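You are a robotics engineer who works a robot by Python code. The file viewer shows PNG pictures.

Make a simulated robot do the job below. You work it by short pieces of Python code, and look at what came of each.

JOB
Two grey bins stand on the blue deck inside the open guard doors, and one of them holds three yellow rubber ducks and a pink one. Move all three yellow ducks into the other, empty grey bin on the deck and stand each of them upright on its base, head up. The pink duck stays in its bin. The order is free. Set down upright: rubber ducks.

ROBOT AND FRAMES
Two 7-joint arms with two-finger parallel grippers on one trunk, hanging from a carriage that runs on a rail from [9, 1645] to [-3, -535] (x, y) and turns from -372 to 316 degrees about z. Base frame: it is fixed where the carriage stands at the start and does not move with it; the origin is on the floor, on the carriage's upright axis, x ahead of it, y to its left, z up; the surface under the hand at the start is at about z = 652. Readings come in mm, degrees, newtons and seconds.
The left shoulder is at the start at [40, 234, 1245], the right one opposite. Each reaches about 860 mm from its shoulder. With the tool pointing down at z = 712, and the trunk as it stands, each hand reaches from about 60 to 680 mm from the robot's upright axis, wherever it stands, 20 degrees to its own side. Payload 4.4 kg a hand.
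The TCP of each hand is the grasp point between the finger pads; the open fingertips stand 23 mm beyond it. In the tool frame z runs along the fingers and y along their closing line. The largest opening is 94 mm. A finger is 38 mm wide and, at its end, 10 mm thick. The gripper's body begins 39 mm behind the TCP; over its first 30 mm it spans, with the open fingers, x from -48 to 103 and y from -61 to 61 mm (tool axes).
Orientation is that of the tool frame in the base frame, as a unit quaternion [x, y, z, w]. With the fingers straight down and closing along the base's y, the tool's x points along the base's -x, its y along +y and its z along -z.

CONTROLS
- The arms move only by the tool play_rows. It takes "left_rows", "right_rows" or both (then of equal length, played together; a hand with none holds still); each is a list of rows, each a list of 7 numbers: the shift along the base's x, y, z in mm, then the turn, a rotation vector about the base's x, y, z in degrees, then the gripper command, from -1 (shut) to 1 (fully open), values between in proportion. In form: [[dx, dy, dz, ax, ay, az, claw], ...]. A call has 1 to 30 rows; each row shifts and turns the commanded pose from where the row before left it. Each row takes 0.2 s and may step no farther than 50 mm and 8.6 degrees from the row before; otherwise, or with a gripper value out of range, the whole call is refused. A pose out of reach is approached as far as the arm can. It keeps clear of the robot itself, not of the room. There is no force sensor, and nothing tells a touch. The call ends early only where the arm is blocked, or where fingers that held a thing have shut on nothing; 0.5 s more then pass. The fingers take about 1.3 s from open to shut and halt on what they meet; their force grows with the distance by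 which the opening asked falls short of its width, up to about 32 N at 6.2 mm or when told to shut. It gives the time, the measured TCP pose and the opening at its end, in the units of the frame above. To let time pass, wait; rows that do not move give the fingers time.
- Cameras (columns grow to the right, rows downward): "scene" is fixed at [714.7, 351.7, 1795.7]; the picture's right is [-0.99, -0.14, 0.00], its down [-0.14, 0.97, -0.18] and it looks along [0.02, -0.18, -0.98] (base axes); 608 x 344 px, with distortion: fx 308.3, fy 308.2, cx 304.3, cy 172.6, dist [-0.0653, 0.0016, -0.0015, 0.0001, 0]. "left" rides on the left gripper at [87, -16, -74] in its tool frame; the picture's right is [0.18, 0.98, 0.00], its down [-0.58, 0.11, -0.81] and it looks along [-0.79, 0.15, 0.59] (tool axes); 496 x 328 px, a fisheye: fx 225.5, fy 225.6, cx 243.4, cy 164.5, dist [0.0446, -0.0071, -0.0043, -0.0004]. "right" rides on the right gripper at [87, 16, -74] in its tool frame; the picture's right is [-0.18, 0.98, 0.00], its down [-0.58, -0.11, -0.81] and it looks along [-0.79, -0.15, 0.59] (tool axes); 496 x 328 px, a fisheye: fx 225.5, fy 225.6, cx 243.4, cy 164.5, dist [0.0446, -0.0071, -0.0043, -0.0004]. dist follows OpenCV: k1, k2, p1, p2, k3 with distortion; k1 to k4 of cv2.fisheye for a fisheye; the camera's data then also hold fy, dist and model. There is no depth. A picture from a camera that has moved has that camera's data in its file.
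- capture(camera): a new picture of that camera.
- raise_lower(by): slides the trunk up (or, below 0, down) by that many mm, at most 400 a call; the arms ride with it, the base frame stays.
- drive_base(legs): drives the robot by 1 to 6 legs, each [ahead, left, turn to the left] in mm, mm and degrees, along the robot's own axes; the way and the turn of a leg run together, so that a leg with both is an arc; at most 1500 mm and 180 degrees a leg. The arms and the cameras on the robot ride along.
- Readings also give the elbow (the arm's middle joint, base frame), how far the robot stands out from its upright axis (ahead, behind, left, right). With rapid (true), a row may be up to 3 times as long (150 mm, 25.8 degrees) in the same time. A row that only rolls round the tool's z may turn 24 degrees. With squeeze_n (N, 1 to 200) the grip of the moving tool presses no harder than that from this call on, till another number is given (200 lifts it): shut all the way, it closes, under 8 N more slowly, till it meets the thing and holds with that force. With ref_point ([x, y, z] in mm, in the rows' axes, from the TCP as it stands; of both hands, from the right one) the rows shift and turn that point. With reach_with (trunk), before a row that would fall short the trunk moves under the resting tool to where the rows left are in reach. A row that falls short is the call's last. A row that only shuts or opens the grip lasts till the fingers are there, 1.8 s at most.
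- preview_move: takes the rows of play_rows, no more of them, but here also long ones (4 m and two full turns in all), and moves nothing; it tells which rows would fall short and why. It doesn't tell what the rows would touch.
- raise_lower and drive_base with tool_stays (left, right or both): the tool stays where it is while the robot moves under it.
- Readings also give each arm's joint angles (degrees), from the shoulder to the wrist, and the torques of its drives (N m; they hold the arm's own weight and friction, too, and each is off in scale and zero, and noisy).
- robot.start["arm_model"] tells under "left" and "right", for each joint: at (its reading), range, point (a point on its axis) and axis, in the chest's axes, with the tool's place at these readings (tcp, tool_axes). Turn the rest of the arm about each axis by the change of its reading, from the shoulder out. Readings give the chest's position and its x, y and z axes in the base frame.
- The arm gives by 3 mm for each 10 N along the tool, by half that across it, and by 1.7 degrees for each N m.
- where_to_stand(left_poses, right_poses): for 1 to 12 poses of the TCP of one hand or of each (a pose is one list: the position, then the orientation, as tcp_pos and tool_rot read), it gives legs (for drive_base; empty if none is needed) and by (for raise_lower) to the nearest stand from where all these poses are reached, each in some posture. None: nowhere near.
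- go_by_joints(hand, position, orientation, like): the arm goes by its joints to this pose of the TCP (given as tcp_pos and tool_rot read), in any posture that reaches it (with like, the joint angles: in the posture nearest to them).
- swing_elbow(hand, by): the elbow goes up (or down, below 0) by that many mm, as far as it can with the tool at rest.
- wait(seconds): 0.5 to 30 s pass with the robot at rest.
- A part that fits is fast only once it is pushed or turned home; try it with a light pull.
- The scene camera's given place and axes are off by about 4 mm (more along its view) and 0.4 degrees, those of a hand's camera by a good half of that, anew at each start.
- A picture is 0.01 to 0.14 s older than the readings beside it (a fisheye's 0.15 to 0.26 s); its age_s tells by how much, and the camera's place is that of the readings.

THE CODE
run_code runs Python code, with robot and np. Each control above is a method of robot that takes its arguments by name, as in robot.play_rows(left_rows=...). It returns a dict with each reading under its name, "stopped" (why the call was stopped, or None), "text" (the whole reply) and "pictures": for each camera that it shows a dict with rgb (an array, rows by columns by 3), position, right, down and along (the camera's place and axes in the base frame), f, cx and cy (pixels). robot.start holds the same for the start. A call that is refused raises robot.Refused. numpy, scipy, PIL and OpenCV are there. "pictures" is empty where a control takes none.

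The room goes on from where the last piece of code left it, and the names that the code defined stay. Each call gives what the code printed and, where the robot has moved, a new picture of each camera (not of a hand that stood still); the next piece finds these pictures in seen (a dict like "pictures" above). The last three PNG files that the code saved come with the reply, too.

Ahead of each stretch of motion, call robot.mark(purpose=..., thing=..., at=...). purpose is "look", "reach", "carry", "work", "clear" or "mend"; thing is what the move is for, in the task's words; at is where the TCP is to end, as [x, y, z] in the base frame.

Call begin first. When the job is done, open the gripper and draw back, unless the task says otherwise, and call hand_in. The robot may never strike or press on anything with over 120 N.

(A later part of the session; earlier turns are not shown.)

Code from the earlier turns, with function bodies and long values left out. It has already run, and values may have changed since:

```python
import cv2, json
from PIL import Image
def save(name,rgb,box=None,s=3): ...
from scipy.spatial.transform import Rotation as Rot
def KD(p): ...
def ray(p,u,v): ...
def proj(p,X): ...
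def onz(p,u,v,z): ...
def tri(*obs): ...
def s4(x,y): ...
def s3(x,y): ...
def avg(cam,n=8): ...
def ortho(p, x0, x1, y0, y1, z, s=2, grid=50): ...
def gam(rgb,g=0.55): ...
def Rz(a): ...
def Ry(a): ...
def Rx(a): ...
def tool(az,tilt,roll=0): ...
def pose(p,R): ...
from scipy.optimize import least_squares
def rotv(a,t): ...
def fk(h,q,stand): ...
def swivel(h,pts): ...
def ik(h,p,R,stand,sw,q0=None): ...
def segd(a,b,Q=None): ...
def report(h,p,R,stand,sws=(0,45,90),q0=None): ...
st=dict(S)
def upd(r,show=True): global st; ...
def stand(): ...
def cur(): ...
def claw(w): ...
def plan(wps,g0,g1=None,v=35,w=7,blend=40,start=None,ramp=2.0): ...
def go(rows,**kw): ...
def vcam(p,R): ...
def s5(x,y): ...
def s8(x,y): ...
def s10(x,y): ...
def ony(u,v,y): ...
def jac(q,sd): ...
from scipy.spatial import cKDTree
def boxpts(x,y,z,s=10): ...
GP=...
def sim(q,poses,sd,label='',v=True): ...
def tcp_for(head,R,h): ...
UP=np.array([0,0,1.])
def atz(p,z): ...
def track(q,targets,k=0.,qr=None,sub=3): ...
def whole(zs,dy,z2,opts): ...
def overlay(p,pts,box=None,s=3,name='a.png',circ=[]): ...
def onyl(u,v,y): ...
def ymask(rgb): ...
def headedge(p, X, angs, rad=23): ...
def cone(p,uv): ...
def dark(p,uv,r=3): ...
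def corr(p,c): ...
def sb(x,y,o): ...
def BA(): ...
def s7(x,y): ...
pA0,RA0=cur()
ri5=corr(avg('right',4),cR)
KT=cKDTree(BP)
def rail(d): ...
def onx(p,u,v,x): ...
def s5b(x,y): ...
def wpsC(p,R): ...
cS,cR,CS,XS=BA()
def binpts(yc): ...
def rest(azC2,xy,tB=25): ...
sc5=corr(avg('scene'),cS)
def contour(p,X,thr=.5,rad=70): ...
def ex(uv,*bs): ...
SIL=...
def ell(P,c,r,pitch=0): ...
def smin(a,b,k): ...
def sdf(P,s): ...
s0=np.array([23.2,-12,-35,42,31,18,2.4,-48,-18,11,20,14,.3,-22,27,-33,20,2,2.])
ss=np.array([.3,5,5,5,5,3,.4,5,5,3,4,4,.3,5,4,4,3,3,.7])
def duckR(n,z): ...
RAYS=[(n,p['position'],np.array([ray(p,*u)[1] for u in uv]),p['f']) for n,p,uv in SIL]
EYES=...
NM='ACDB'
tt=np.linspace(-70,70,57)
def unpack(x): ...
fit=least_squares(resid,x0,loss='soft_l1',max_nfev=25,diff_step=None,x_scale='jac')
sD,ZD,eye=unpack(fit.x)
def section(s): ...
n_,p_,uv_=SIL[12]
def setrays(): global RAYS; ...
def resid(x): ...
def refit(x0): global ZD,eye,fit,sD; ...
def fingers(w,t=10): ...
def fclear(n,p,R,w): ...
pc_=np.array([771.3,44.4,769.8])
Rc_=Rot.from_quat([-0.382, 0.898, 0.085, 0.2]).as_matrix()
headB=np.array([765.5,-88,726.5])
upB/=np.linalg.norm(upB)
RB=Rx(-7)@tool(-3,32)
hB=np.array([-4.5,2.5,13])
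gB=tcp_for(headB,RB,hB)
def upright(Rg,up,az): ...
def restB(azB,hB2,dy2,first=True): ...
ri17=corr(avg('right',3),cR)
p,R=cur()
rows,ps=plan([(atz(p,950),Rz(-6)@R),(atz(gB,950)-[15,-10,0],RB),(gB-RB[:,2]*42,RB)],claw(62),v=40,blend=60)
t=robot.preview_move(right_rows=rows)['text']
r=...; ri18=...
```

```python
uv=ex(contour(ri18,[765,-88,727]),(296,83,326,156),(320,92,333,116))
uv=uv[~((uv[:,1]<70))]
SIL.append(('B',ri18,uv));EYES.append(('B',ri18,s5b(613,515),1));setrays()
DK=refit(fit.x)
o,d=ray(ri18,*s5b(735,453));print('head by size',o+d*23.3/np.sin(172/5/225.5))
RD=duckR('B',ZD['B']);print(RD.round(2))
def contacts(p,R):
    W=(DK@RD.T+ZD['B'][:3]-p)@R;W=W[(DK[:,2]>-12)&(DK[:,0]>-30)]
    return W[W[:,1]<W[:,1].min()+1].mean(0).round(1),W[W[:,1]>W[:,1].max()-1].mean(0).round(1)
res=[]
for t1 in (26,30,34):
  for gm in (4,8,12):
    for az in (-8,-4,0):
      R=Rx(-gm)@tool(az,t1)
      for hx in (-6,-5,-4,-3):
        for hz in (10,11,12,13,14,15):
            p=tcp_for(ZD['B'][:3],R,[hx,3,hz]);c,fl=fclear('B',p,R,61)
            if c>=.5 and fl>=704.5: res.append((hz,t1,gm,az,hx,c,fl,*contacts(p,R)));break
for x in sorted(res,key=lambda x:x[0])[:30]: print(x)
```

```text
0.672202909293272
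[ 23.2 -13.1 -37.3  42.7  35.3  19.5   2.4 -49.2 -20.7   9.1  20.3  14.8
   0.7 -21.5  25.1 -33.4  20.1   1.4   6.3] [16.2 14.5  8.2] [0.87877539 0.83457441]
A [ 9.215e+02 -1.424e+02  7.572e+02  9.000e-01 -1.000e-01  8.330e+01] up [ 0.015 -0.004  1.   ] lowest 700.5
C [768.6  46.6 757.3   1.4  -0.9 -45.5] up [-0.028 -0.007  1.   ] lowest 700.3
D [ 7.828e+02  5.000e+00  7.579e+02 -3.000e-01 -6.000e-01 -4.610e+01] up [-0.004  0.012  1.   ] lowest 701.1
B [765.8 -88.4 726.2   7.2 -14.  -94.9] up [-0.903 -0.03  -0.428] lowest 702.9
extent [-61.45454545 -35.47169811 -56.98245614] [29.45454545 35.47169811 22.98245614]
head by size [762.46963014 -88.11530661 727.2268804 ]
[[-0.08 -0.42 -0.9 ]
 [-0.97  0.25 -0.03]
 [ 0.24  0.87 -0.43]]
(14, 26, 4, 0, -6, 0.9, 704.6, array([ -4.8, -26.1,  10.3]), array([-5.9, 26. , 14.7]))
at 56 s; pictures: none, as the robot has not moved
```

```python
res=[]
for t1 in (18,22,26,30):
  for gm in (0,4,8):
    for az in (-4,0,4):
      R=Rx(-gm)@tool(az,t1);best=None
      for hx in np.arange(-8,-2,.5):
        for hz in np.arange(7,16,.5):
            p=tcp_for(ZD['B'][:3],R,[hx,3,hz]);c,fl=fclear('B',p,R,59)
            if c>=0 and fl>=704:
                if best is None or hz<best[0]: best=(hz,t1,gm,az,hx,c,fl,*contacts(p,R))
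                break
      if best: res.append(best)
for x in res: print(*x)
```

```text
8.0 18 0 -4 -6.5 0.4 704.1 [ -7.1 -26.2   3.9] [-6.1 25.9  8.4]
7.5 18 0 0 -5.0 0.7 704.0 [ -4.  -26.    2.9] [-4.6 25.9  7.9]
7.0 18 0 4 -3.5 0.9 704.0 [ -0.8 -25.7   2. ] [-3.3 26.   7. ]
10.5 18 4 -4 -6.0 0.6 704.0 [ -5.8 -26.3   6.9] [-5.8 26.1 11.1]
10.0 18 4 0 -4.5 0.9 704.1 [ -2.8 -26.1   6.5] [-4.5 26.  10.7]
9.5 18 4 4 -3.5 1.6 704.0 [ -0.1 -26.    6. ] [-3.7 26.   9.8]
13.0 18 8 -4 -5.5 0.7 704.0 [ -4.8 -26.3  10.1] [-5.1 26.3 13.3]
12.0 18 8 0 -3.0 0.3 704.0 [ -0.5 -26.2   8.8] [-3.1 26.2 12.2]
12.0 18 8 4 -3.5 2.2 704.1 [  0.6 -26.    8.8] [-3.9 26.1 12.3]
9.5 22 0 -4 -6.5 0.0 704.1 [ -7.4 -26.2   5.5] [-6.1 25.9  9.9]
9.0 22 0 0 -5.5 0.5 704.0 [ -4.8 -26.    4.4] [-5.1 25.9  9.4]
8.5 22 0 4 -4.5 1.0 704.0 [ -2.1 -25.7   3.3] [-4.3 26.   8.5]
12.0 22 4 -4 -6.0 0.4 704.1 [ -6.1 -26.3   8.4] [-5.8 26.1 12.5]
11.0 22 4 0 -4.0 0.3 704.0 [ -2.5 -26.1   7.4] [-4.  26.  11.7]
10.5 22 4 4 -3.0 0.8 704.0 [  0.2 -26.    6.7] [-3.1 26.  10.8]
14.0 22 8 -4 -4.5 -0.0 704.0 [ -4.  -26.3  11.1] [-4.1 26.3 14.3]
13.5 22 8 0 -3.5 0.6 704.1 [ -1.2 -26.2  10.2] [-3.6 26.2 13.7]
13.0 22 8 4 -3.0 1.6 704.0 [  0.8 -26.    9.5] [-3.4 26.1 13.4]
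11.5 26 0 -4 -8.0 0.6 704.0 [ -9.2 -26.2   7.5] [-7.6 25.9 11.9]
10.5 26 0 0 -6.0 0.3 704.0 [ -5.6 -26.    5.8] [-5.5 25.9 10.9]
9.5 26 0 4 -4.0 0.0 704.0 [ -2.  -25.7   4.1] [-3.8 26.   9.5]
13.5 26 4 -4 -6.0 0.0 704.1 [ -6.3 -26.3   9.9] [-5.8 26.1 14. ]
12.5 26 4 0 -4.5 0.1 704.0 [ -3.3 -26.1   8.8] [-4.4 26.  13.2]
12.0 26 4 4 -3.5 0.6 704.0 [ -0.6 -26.    8. ] [-3.6 26.  12.3]
15.0 26 8 0 -4.0 0.6 704.0 [ -2.  -26.2  11.5] [-4.1 26.2 15.2]
14.5 26 8 4 -3.5 1.6 704.0 [  0.1 -26.   10.8] [-3.8 26.1 14.9]
13.0 30 0 -4 -8.0 0.2 704.0 [ -9.4 -26.2   9.1] [-7.5 25.9 13.3]
12.0 30 0 0 -6.0 -0.0 704.2 [ -6.  -26.    7.3] [-5.5 25.9 12.3]
11.0 30 0 4 -4.5 0.1 704.1 [ -2.9 -25.7   5.5] [-4.3 26.  11. ]
15.5 30 4 -4 -7.0 0.5 704.1 [ -7.6 -26.3  12. ] [-6.7 26.1 16. ]
14.5 30 4 0 -5.5 0.6 704.1 [ -4.6 -26.1  10.7] [-5.4 26.  15.2]
13.5 30 4 4 -4.0 0.8 704.1 [ -1.4 -26.    9.3] [-4.1 26.  13.8]
15.5 30 8 4 -3.0 0.9 704.0 [  0.3 -26.   11.5] [-3.3 26.1 15.9]
at 56 s; pictures: none, as the robot has not moved
```

```python
RB=Rx(-1.5)@tool(1,24);hB=np.array([-5,2.7,10.5]);gB=tcp_for(ZD['B'][:3],RB,hB);print(gB,fclear('B',gB,RB,60),contacts(gB,RB))
robot.mark(purpose='reach',thing='lying yellow rubber duck',at=gB.round().tolist())
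rows,ps=plan([(gB-RB[:,2]*18,RB),(gB,RB)],claw(59),v=14,w=5,blend=8)
print([fclear('B',p,R,59) for p,R in ps])
sim(st['right_joint angles'],ps,stand(),'grasp B')
t=robot.preview_move(right_rows=rows)['text'];print(t)
if t.startswith('every'):
    r=go(rows)
    ri19=corr(avg('right',6),cR)
    overlay(ri19,[ZD['B'][:3],ZD['B'][:3]+RD@eye],(100,0,400,220),5,'a.png',[(ZD['B'][:3],23.3)])
```

```text
[757.05095921 -91.06387482 733.83389556] (0.2, 704.1) (array([ -3.7, -26.4,   6.3]), array([-4.8, 25.6, 10.6]))
[(10.6, 735.4), (7.4, 730.3), (3.7, 723.6), (1.6, 714.9), (0.5, 706.8), (0.4, 704.1)]
grasp B   n= 6 q [  73   99 -147   81   27  -11  119] sw 160 reach 574 clr up/fore/wrist/grip/floor [219  96  76  72   0] err 0.2 0.0 dq 8 lim 0 elb ymin -165
every row is in reach
stopped None t 57.5
   right_tcp_pos [755.2, -90.1, 734.6]
   right_tool_rot [-0.011, 0.978, -0.01, 0.209]
   right_gripper_width 59.0
   right_joint angles [67.7, 97.8, -143.2, 81.2, 19.4, -10.3, 128.3]
   right_joint torques [-1.49, 8.82, 2.18, -2.23, 0.06, -0.24, 0.08]
   right_elbow [566.3, -112.7, 1183.5]
   robot x, y, heading [-1.6, 107.6, 68.5]
   chest position [0.7, 107.8, 1195.3]
   swivel 162 wrist [689. -90. 882.] reach 573 axis-dist upper 293 fore 151
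at 58 s; pictures: scene, right, a.png
```

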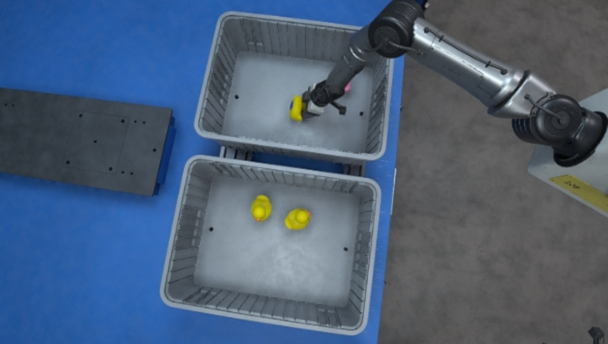

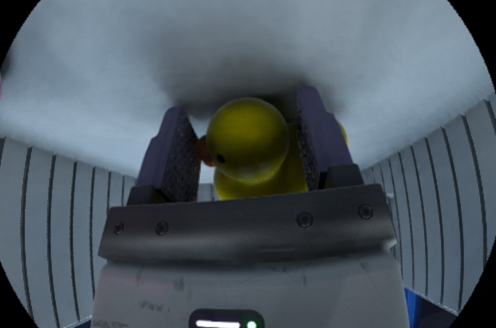

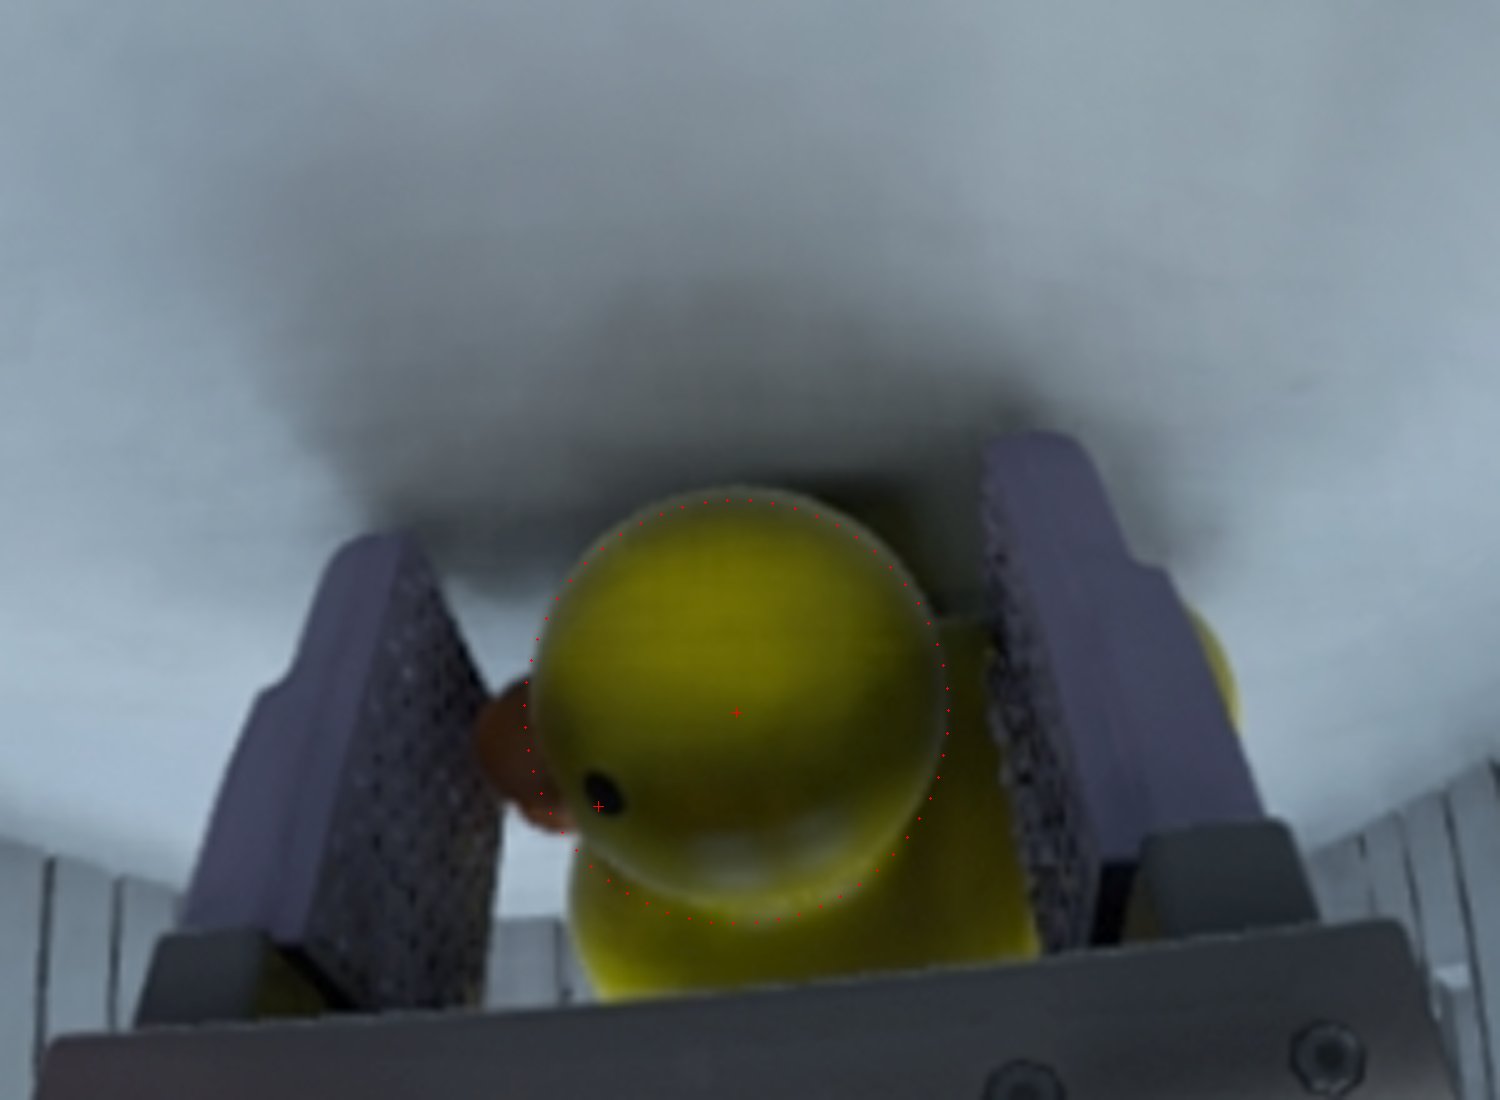

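```python
p,R=cur()
def headfrom(pic,c,rad):
    o,d=ray(pic,*s5b(*c));return o+d*23.25/np.sin(rad/5/225.5)
h=headfrom(ri19,(738,695),207);print(h,R.T@(h-p),fclear('B',p,R,59))
print('tri head',tri((ri19,*s5b(738,695)),(ri18,*s5b(735,453))),'eye',tri((ri19,*s5b(603,793)),(ri18,*s5b(613,515))),'eye before',tri((CS['r1'],*s5(548,271)),(CS['r2'],*s5(519,266)),(ri18,*s5b(613,515))))
hA_=headfrom(ri5,(670,640),224);print('A in tool',RA0.T@(hA_-pA0))
sc6=corr(avg('scene'),cS)
Image.fromarray(np.hstack([ortho(sc5,700,850,-160,0,730,4,10),ortho(sc6,700,850,-160,0,730,4,10)])).save('a.png')
save('b.png',gam(ri19['rgb'],.55),(150,70,360,210),7)
```

```text
[767.25320524 -88.24589906 723.74037104] [-6.60996968  1.90665369 14.80952263] (0.9, 704.9)
tri head (array([768.7, -88.9, 723.9]), [0.8, 0.8]) eye (array([ 754.9, -101.7,  737.4]), [0.7, 0.7]) eye before (array([ 750.1, -100.5,  739.6]), [0.3, 0.3, 0.2])
A in tool [ 7.2992973  -2.02119608 11.47829162]
at 58 s; pictures: a.png, b.png
```

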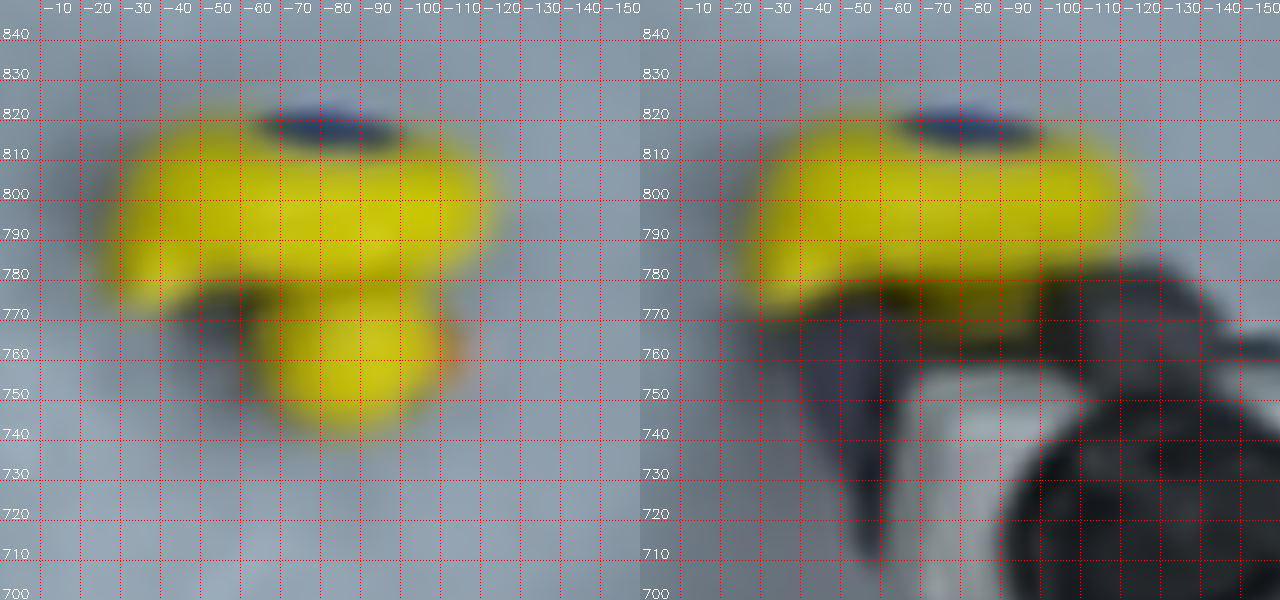

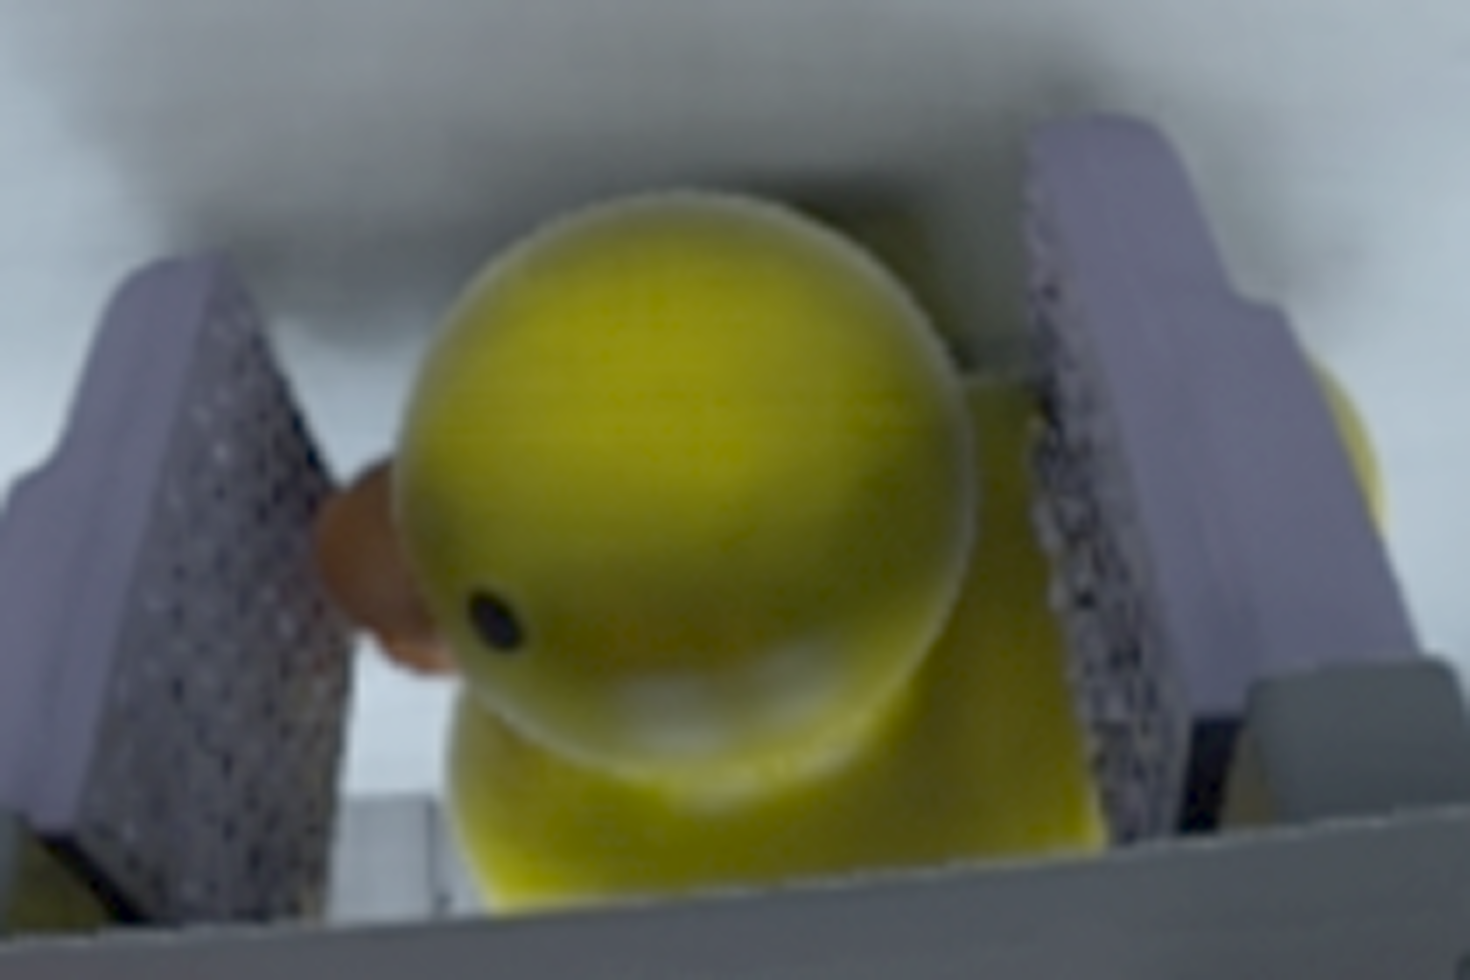

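```python
r=go([[2,-.3,-2.8,0,0,0,claw(59)],[0,0,0,0,0,0,-1]],squeeze_n=200)
ri20=corr(avg('right',6),cR);pB0,RB0=cur()
save('a.png',gam(np.hstack([ri19['rgb'][60:220,140:370],ri20['rgb'][60:220,140:370]]),.6),None,3.3)
```

```text
stopped None t 58.9
   right_tcp_pos [758.7, -89.5, 732.0]
   right_tool_rot [-0.013, 0.978, -0.007, 0.207]
   right_gripper_width 49.5
   right_joint angles [68.8, 97.3, -144.6, 80.4, 18.7, -9.5, 129.2]
   right_joint torques [-1.35, 8.47, 0.77, -2.8, -0.05, -0.42, 0.08]
   right_elbow [566.0, -110.9, 1180.1]
   robot x, y, heading [-1.6, 107.6, 68.5]
   chest position [0.8, 107.9, 1195.3]
   swivel 163 wrist [691. -90. 881.] reach 576 axis-dist upper 291 fore 152
at 59 s; pictures: scene, right, a.png
```

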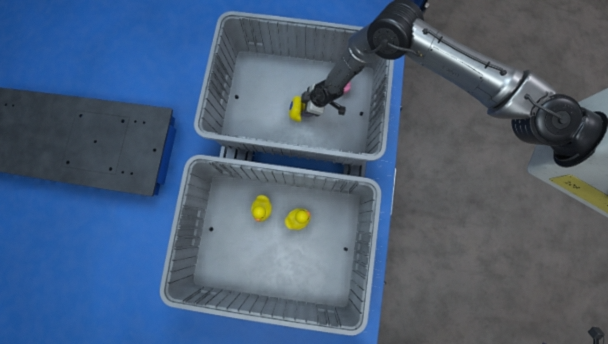

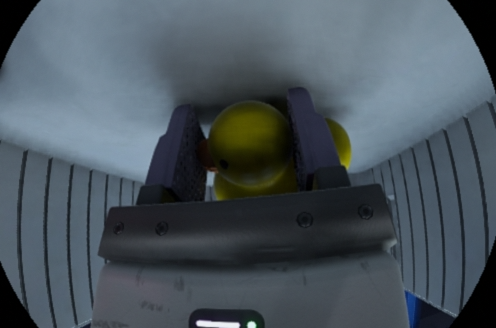

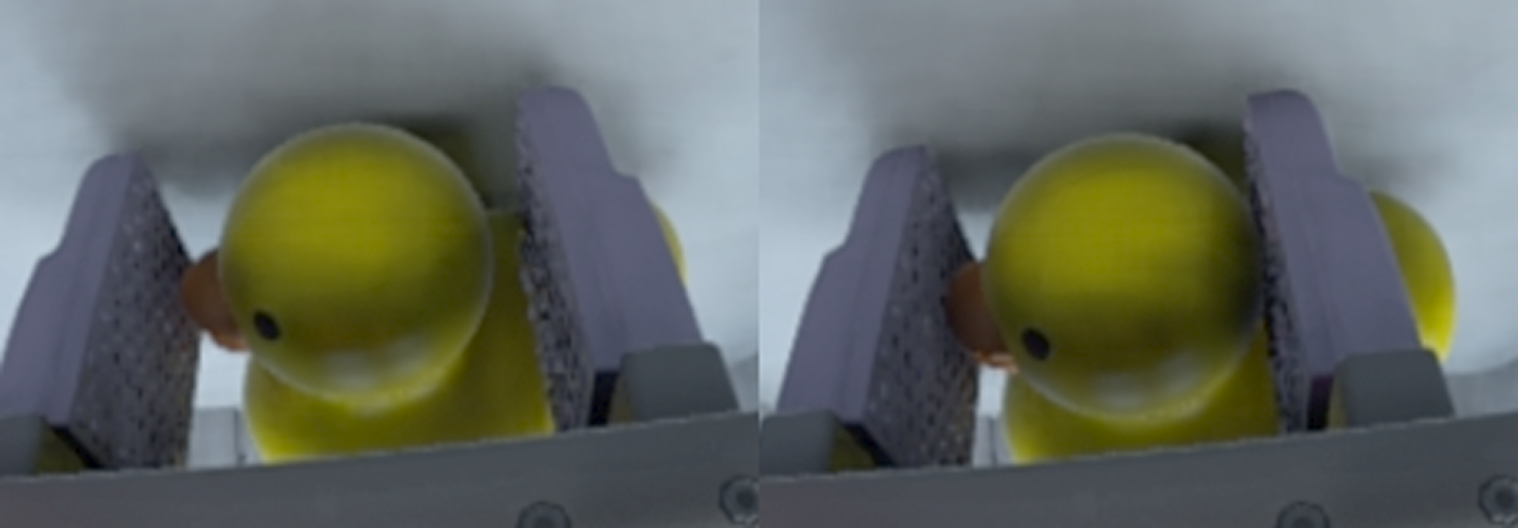

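```python
o,d=ray(ri20,251.3,143.2);hB0=o+d*23.25/np.sin(42.5/225.5);hBt=RB0.T@(hB0-pB0);print(hB0,hBt)
upB=np.array([-np.cos(np.radians(23)),-.03,-np.sin(np.radians(23))]);upB/=np.linalg.norm(upB)
dkt=(DK[::40]@RD.T+hB0-pB0)@RB0
def obst(head,az): return DK[::25]@Rz(az).T+head
hA2=onz(sc6,259.5,213.5,757);hC2=onz(sc6,301.5,216.5,757);print(hA2,hC2)
OT=cKDTree(np.vstack([obst([653,-214,758],-62),obst(hA2,92),obst(hC2,-148)]))
def extra(ps): return 'duck-bin %.0f  hand/duck-others %.0f duck low %.1f'%(min(KT.query(dkt@R.T+p)[0].min() for p,R in ps),min(OT.query(np.vstack([GP,dkt,boxpts((-45,45),(-50,50),(-205,-110),20)])@R.T+p)[0].min() for p,R in ps),min((dkt@R.T+p)[:,2].min() for p,R in ps))
def RBfinal(az,res=3):
    R=upright(RB0,upB,az);return Rz(az)@Ry(res)@Rz(-az)@R
print(RBfinal(5).round(3))
def tryB(azB,hd,dy2,mid,end):
    RB2=RBfinal(azB);pB2=tcp_for(hd,RB2,hBt);sd=stand()
    rows,ps=plan([(pB0+UP*55,RB0),(mid[0],tool(0,mid[1],mid[2])),(end,RB2)],-1,v=30,w=8,blend=50)
    q=sim(st['right_joint angles'],ps,sd,'lift');print('     ',extra(ps))
    sd=(sd[0]+dy2,sd[1],sd[2]);rows2,ps2=plan([(atz(pB2,end[2]-40),RB2),(pB2,RB2)],-1,start=(ps[-1][0]+[0,dy2,0],RB2))
    q=sim(q,ps2,sd,'down');print('     ',extra(ps2))
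tryB(5,[868,492,757],360,([815,-70,880],50,-70),[870,30,985])
tryB(5,[868,492,757],360,([830,-70,880],45,-80),[900,30,985])
tryB(10,[868,500,757],400,([830,-70,880],55,-70),[890,30,985])
```

```text
[768.2917283  -84.84731379 725.01169365] [-6.06846695  4.56781285 10.23689216]
[865.23946288 323.30538205 757.        ] [724.81490469 314.24311888 757.        ]
[[ 0.068  0.087  0.994]
 [ 0.004 -0.996  0.087]
 [ 0.998 -0.002 -0.068]]
lift      n=28 q [ 12 107 -75  96 -20 -65 -20] sw 152 reach 518 clr up/fore/wrist/grip/floor [226 100  75  66   6] err 0.1 0.0 dq 12 lim 8 elb ymin -140
      duck-bin 60  hand/duck-others 66 duck low 708.6
down      n=11 q [ 14  69 -67  63 -29 -66 -29] sw 129 reach 629 clr up/fore/wrist/grip/floor [82 57 56 38 12] err 0.2 0.0 dq 6 lim 41 elb ymin 278
      duck-bin 68  hand/duck-others 66 duck low 699.7
lift      n=28 q [  4 105 -68  89 -19 -61 -17] sw 153 reach 546 clr up/fore/wrist/grip/floor [226 101  76  66   6] err 0.1 0.0 dq 12 lim 8 elb ymin -125
      duck-bin 61  hand/duck-others 66 duck low 708.6
down      n=11 q [  9  68 -59  63 -32 -64 -32] sw 125 reach 629 clr up/fore/wrist/grip/floor [74 52 56 38 12] err 0.1 0.0 dq 6 lim 42 elb ymin 291
      duck-bin 68  hand/duck-others 66 duck low 699.7
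lift      n=28 q [ 19 106 -81  90 -27 -59 -18] sw 150 reach 539 clr up/fore/wrist/grip/floor [226 106  81  68   6] err 0.1 0.0 dq 12 lim 8 elb ymin -139
      duck-bin 59  hand/duck-others 66 duck low 708.7
down      n=10 q [ 17  72 -80  64 -32 -65 -19] sw 143 reach 628 clr up/fore/wrist/grip/floor [103  68  63  35  12] err 0.2 0.0 dq 7 lim 42 elb ymin 308
      duck-bin 61  hand/duck-others 65 duck low 699.7
at 59 s; pictures: none, as the robot has not moved
```

```python
RB2=RBfinal(8);pB2=tcp_for([868,492,757.5],RB2,hBt)
robot.mark(purpose='carry',thing='lying yellow rubber duck',at=pB2.round().tolist())
rows,ps=plan([(pB0+UP*55,RB0),([825,-70,880],tool(0,55,-70)),([880,50,988],RB2)],-1,v=30,w=8,blend=50,ramp=3)
sim(st['right_joint angles'],ps,stand(),'lift');print(extra(ps))
t=robot.preview_move(right_rows=rows)['text'];print(t)
if t.startswith('every'):
    r=go(rows)
    ri21=corr(avg('right',6),cR);sc7=corr(avg('scene'),cS)
    save('a.png',gam(np.hstack([ri20['rgb'][60:220,140:370],ri21['rgb'][60:220,140:370]]),.6),None,3.3)
    save('b.png',sc7['rgb'],(220,80,340,170),10)
```

```text
lift      n=29 q [ 19 105 -78  94 -23 -61 -23] sw 146 reach 526 clr up/fore/wrist/grip/floor [224  94  69  56   3] err 0.1 0.0 dq 9 lim 6 elb ymin -140
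duck-bin 46  hand/duck-others 66 duck low 706.2
every row is in reach
stopped None t 65.2
   right_tcp_pos [879.1, 48.5, 987.1]
   right_tool_rot [0.728, 0.055, 0.681, -0.051]
   right_gripper_width 49.5
   right_joint angles [12.8, 106.0, -74.2, 93.5, -22.9, -61.9, -20.4]
   right_joint torques [2.89, 22.65, 4.4, -2.81, -0.25, -0.85, 0.1]
   right_elbow [570.4, -80.4, 1266.3]
   robot x, y, heading [-1.6, 107.7, 68.5]
   chest position [1.1, 109.5, 1196.4]
   swivel 150 wrist [719.  25. 999.] reach 526 axis-dist upper 353 fore 130
at 65 s; pictures: scene, right, a.png, b.png
```

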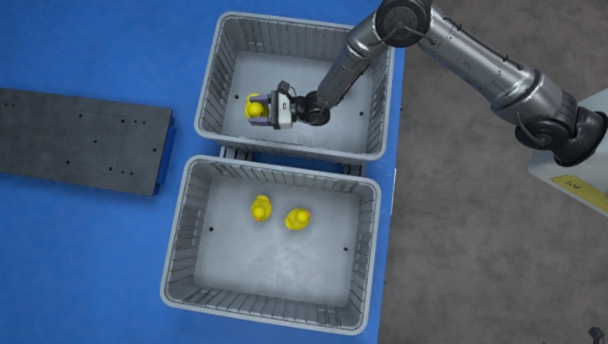

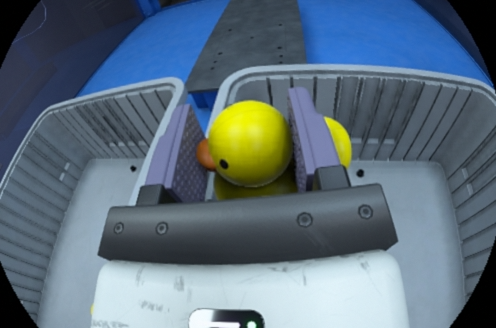

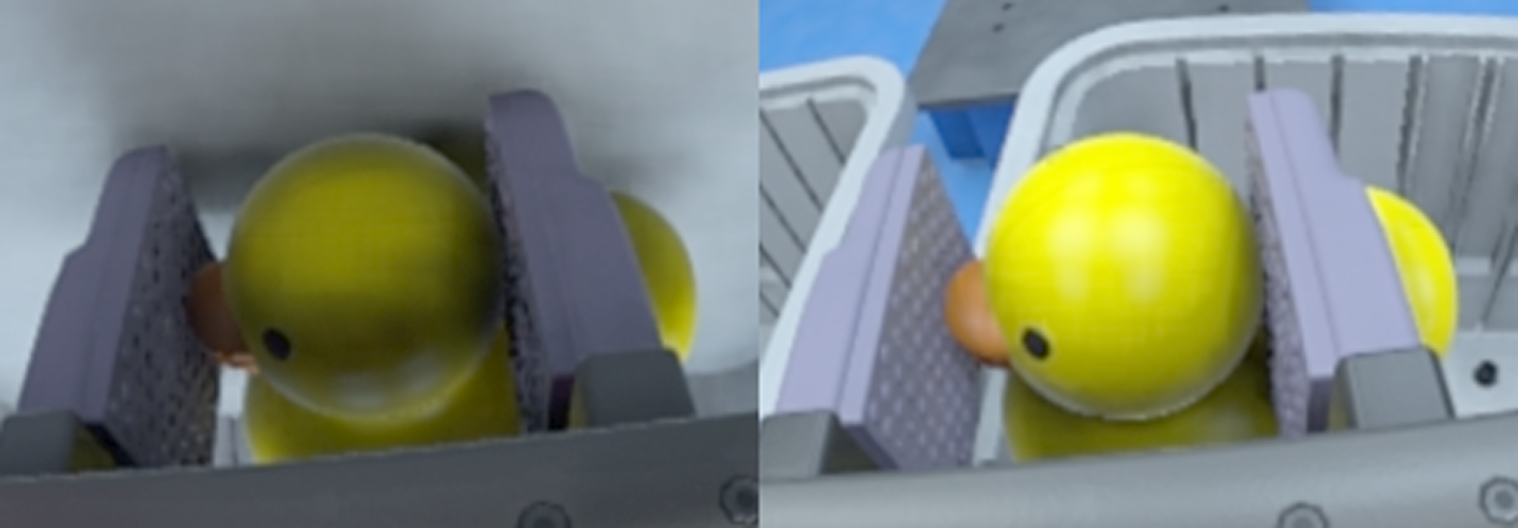

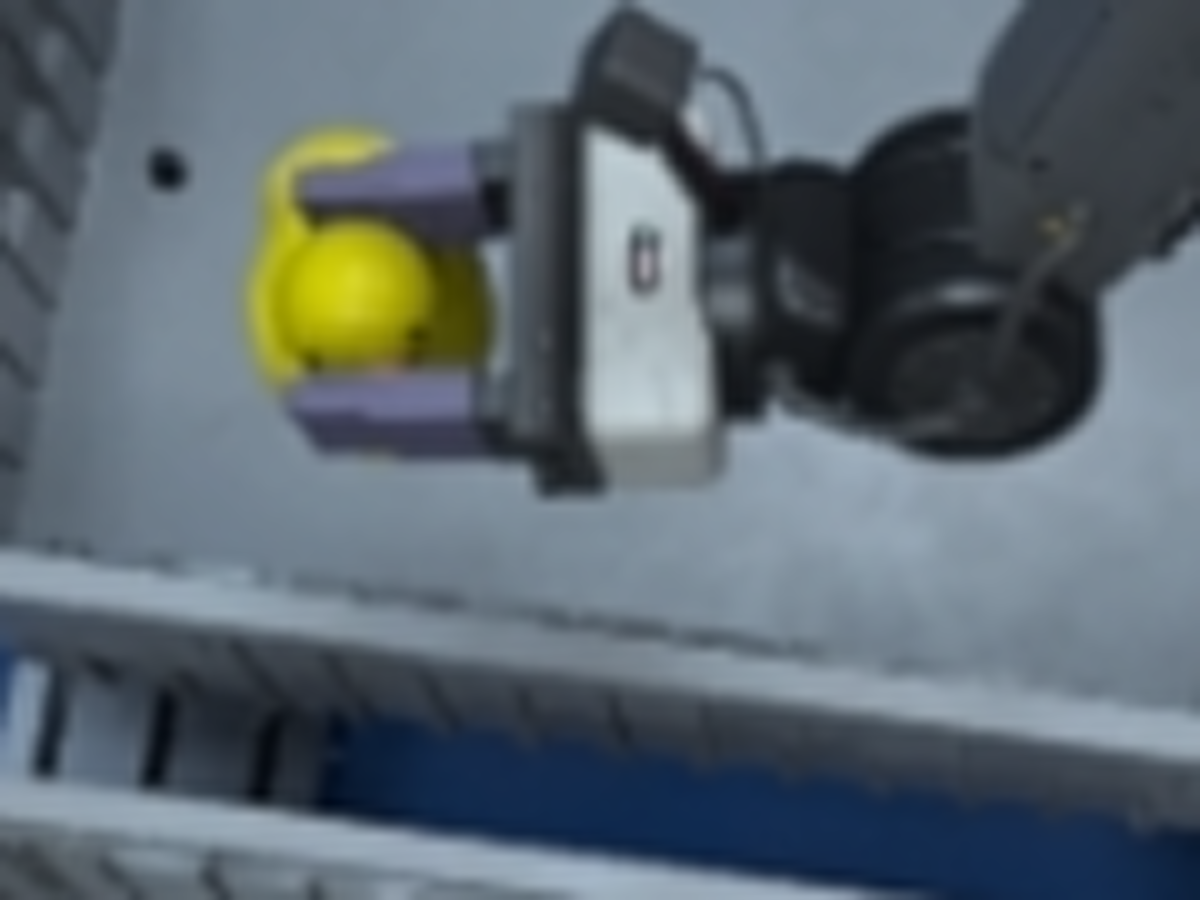

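```python
le1=avg('left',3);print(le1['position'],'post foot',onz(le1,200,155,0).round(),'shelf feet',onz(le1,272,170,0).round(),onz(le1,418,152,0).round())
print(st['left_tcp_pos'],st['left_elbow'],st['stands out'])
p,R=cur();W=(DK[::15]@RD.T+hB0-pB0)@RB0@R.T+p
im=cv2.resize(sc7['rgb'][80:140,230:290],None,fx=12,fy=12,interpolation=cv2.INTER_CUBIC)
for sel,col in [(DK[::15,2]>-12,(255,0,0)),(DK[::15,2]<-20,(0,0,255))]:
    s_=sel&((DK[::15,0]>-30)|(DK[::15,2]<-20))
    cv2.polylines(im,[cv2.convexHull(((proj(sc7,W[s_])-[230,80]+.5)*12).astype(np.int32))],True,col,1)
Image.fromarray(im).save('a.png');save('b.png',gam(le1['rgb'],.7),None,2.5)
sd=stand();sd=(sd[0]+370,sd[1],sd[2])
rows2,ps2=plan([(atz(pB2,930),RB2),(pB2,RB2)],-1,start=(p+[0,370,0],R));q=sim(st['right_joint angles'],ps2,sd,'down');print(extra(ps2))
_,_,pts,ax=fk('right',q,sd);a=abs(ax[5][2]);print('wrist',pts[5],'lowest',pts[5][2]-47*a-36*np.sqrt(1-a*a),pB2)
```

```text
[ -58.6  530.7 1008.7] post foot [ 486. 1709.    0.] shelf feet [  -7. 1997.    0.] [-1287.  1987.     0.]
[-41.4, 617.1, 934.1] [-325.9, 511.0, 974.5] [512.0, 94.0, 532.0, 878.0]
down      n=10 q [ 14  70 -70  64 -32 -65 -25] sw 134 reach 629 clr up/fore/wrist/grip/floor [91 61 65 41 13] err 0.2 0.0 dq 6 lim 42 elb ymin 289
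duck-bin 68  hand/duck-others 60 duck low 700.2
wrist [697.58851372 472.71679488 775.35206202] lowest 722.849161379482 [857.66049595 495.14865393 764.25764759]
at 65 s; pictures: a.png, b.png
```

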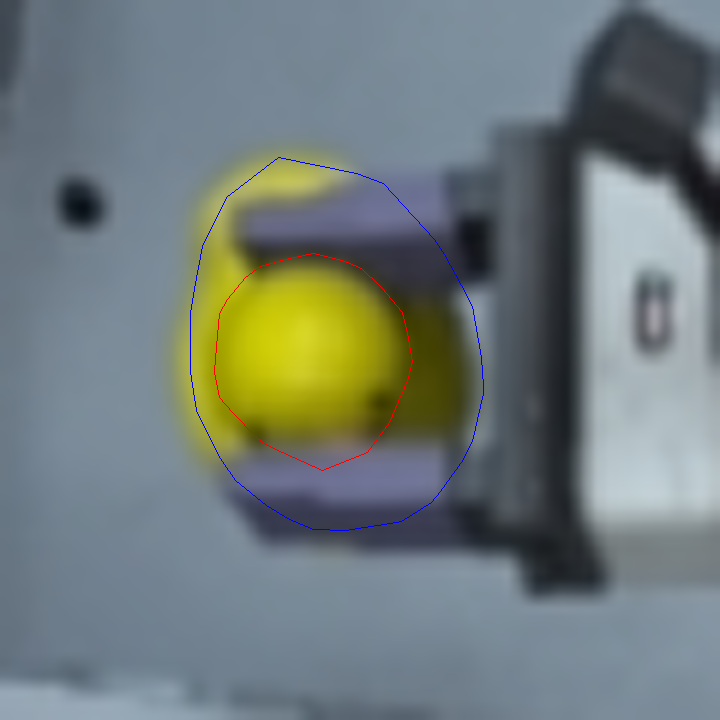

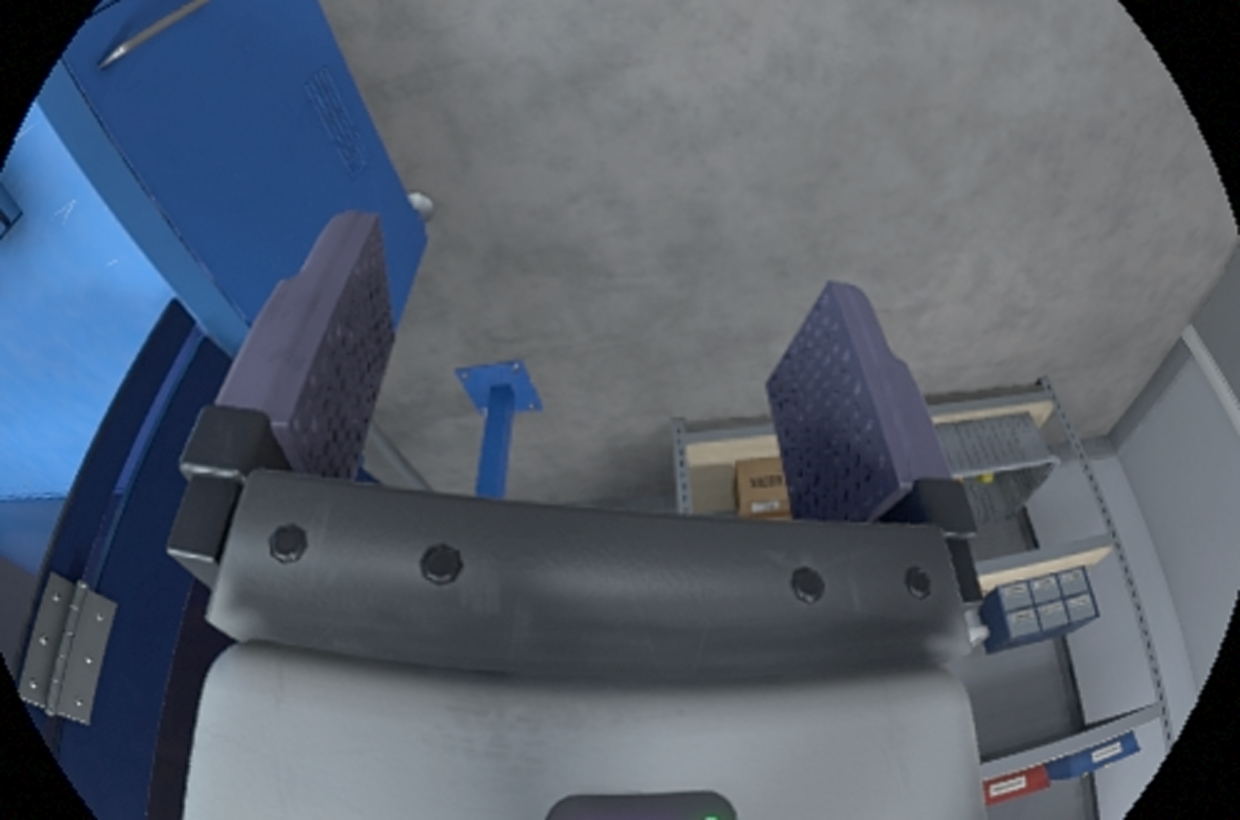

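```python
RB2=RBfinal(8,2);pB2=tcp_for([868,492,758],RB2,hBt)
robot.mark(purpose='carry',thing='lying yellow rubber duck',at=pB2.round().tolist())
r=upd(robot.drive_base(legs=rail(375)))
if not r['stopped'] and st['right_gripper_width']>47:
    rows,ps=plan([(atz(pB2,900),RB2),(pB2,RB2)],-1,v=30,ramp=4)
    q=sim(st['right_joint angles'],ps,stand(),'down');print(extra(ps))
    _,_,pts,ax=fk('right',q,stand())
    t=robot.preview_move(right_rows=rows)['text'];print(t)
    if t.startswith('every') and segd(pts[3],pts[5])>75:
        r=go(rows)
ri22=corr(avg('right',6),cR);sc8=corr(avg('scene'),cS)
save('a.png',gam(np.hstack([ri21['rgb'][60:220,140:370],ri22['rgb'][60:220,140:370]]),.8),None,3.3)
overlay(ri22,[[1031.5,398.4,706.5]]+[[1063,y,703.5] for y in range(260,580,40)],None,3,'b.png')
save('c.png',sc8['rgb'],(190,170,370,310),7)
```

```text
stopped None t 67.9
   right_tcp_pos [880.7, 431.1, 986.7]
   right_tool_rot [0.729, 0.056, 0.68, -0.053]
   right_gripper_width 49.5
   right_joint angles [12.8, 105.9, -74.2, 93.5, -22.9, -61.9, -20.4]
   right_joint torques [2.98, 22.52, 4.4, -2.95, -0.21, -0.98, 0.07]
   right_elbow [577.8, 299.3, 1271.8]
   robot x, y, heading [2.0, 487.7, 68.8]
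   chest position [2.5, 486.2, 1196.4]
   swivel 150 wrist [719. 406. 998.] reach 526 axis-dist upper 353 fore 222
down      n=13 q [ 13  71 -72  63 -32 -66 -23] sw 137 reach 629 clr up/fore/wrist/grip/floor [92 62 65 41 13] err 0.1 0.0 dq 5 lim 42 elb ymin 299
duck-bin 68  hand/duck-others 60 duck low 700.9
every row is in reach
stopped None t 70.9
   right_tcp_pos [858.3, 495.6, 764.1]
   right_tool_rot [0.723, 0.053, 0.687, -0.05]
   right_gripper_width 49.5
   right_joint angles [12.1, 70.8, -70.3, 63.8, -32.4, -66.0, -23.3]
   right_joint torques [5.23, 21.21, 3.82, -1.56, -0.34, -0.87, 0.11]
   right_elbow [570.9, 357.0, 1051.9]
   robot x, y, heading [2.0, 488.1, 68.8]
   chest position [2.9, 486.2, 1196.4]
   swivel 137 wrist [696. 471. 773.] reach 628 axis-dist upper 165 fore 108
at 71 s; pictures: scene, right, left, a.png, b.png, c.png
```

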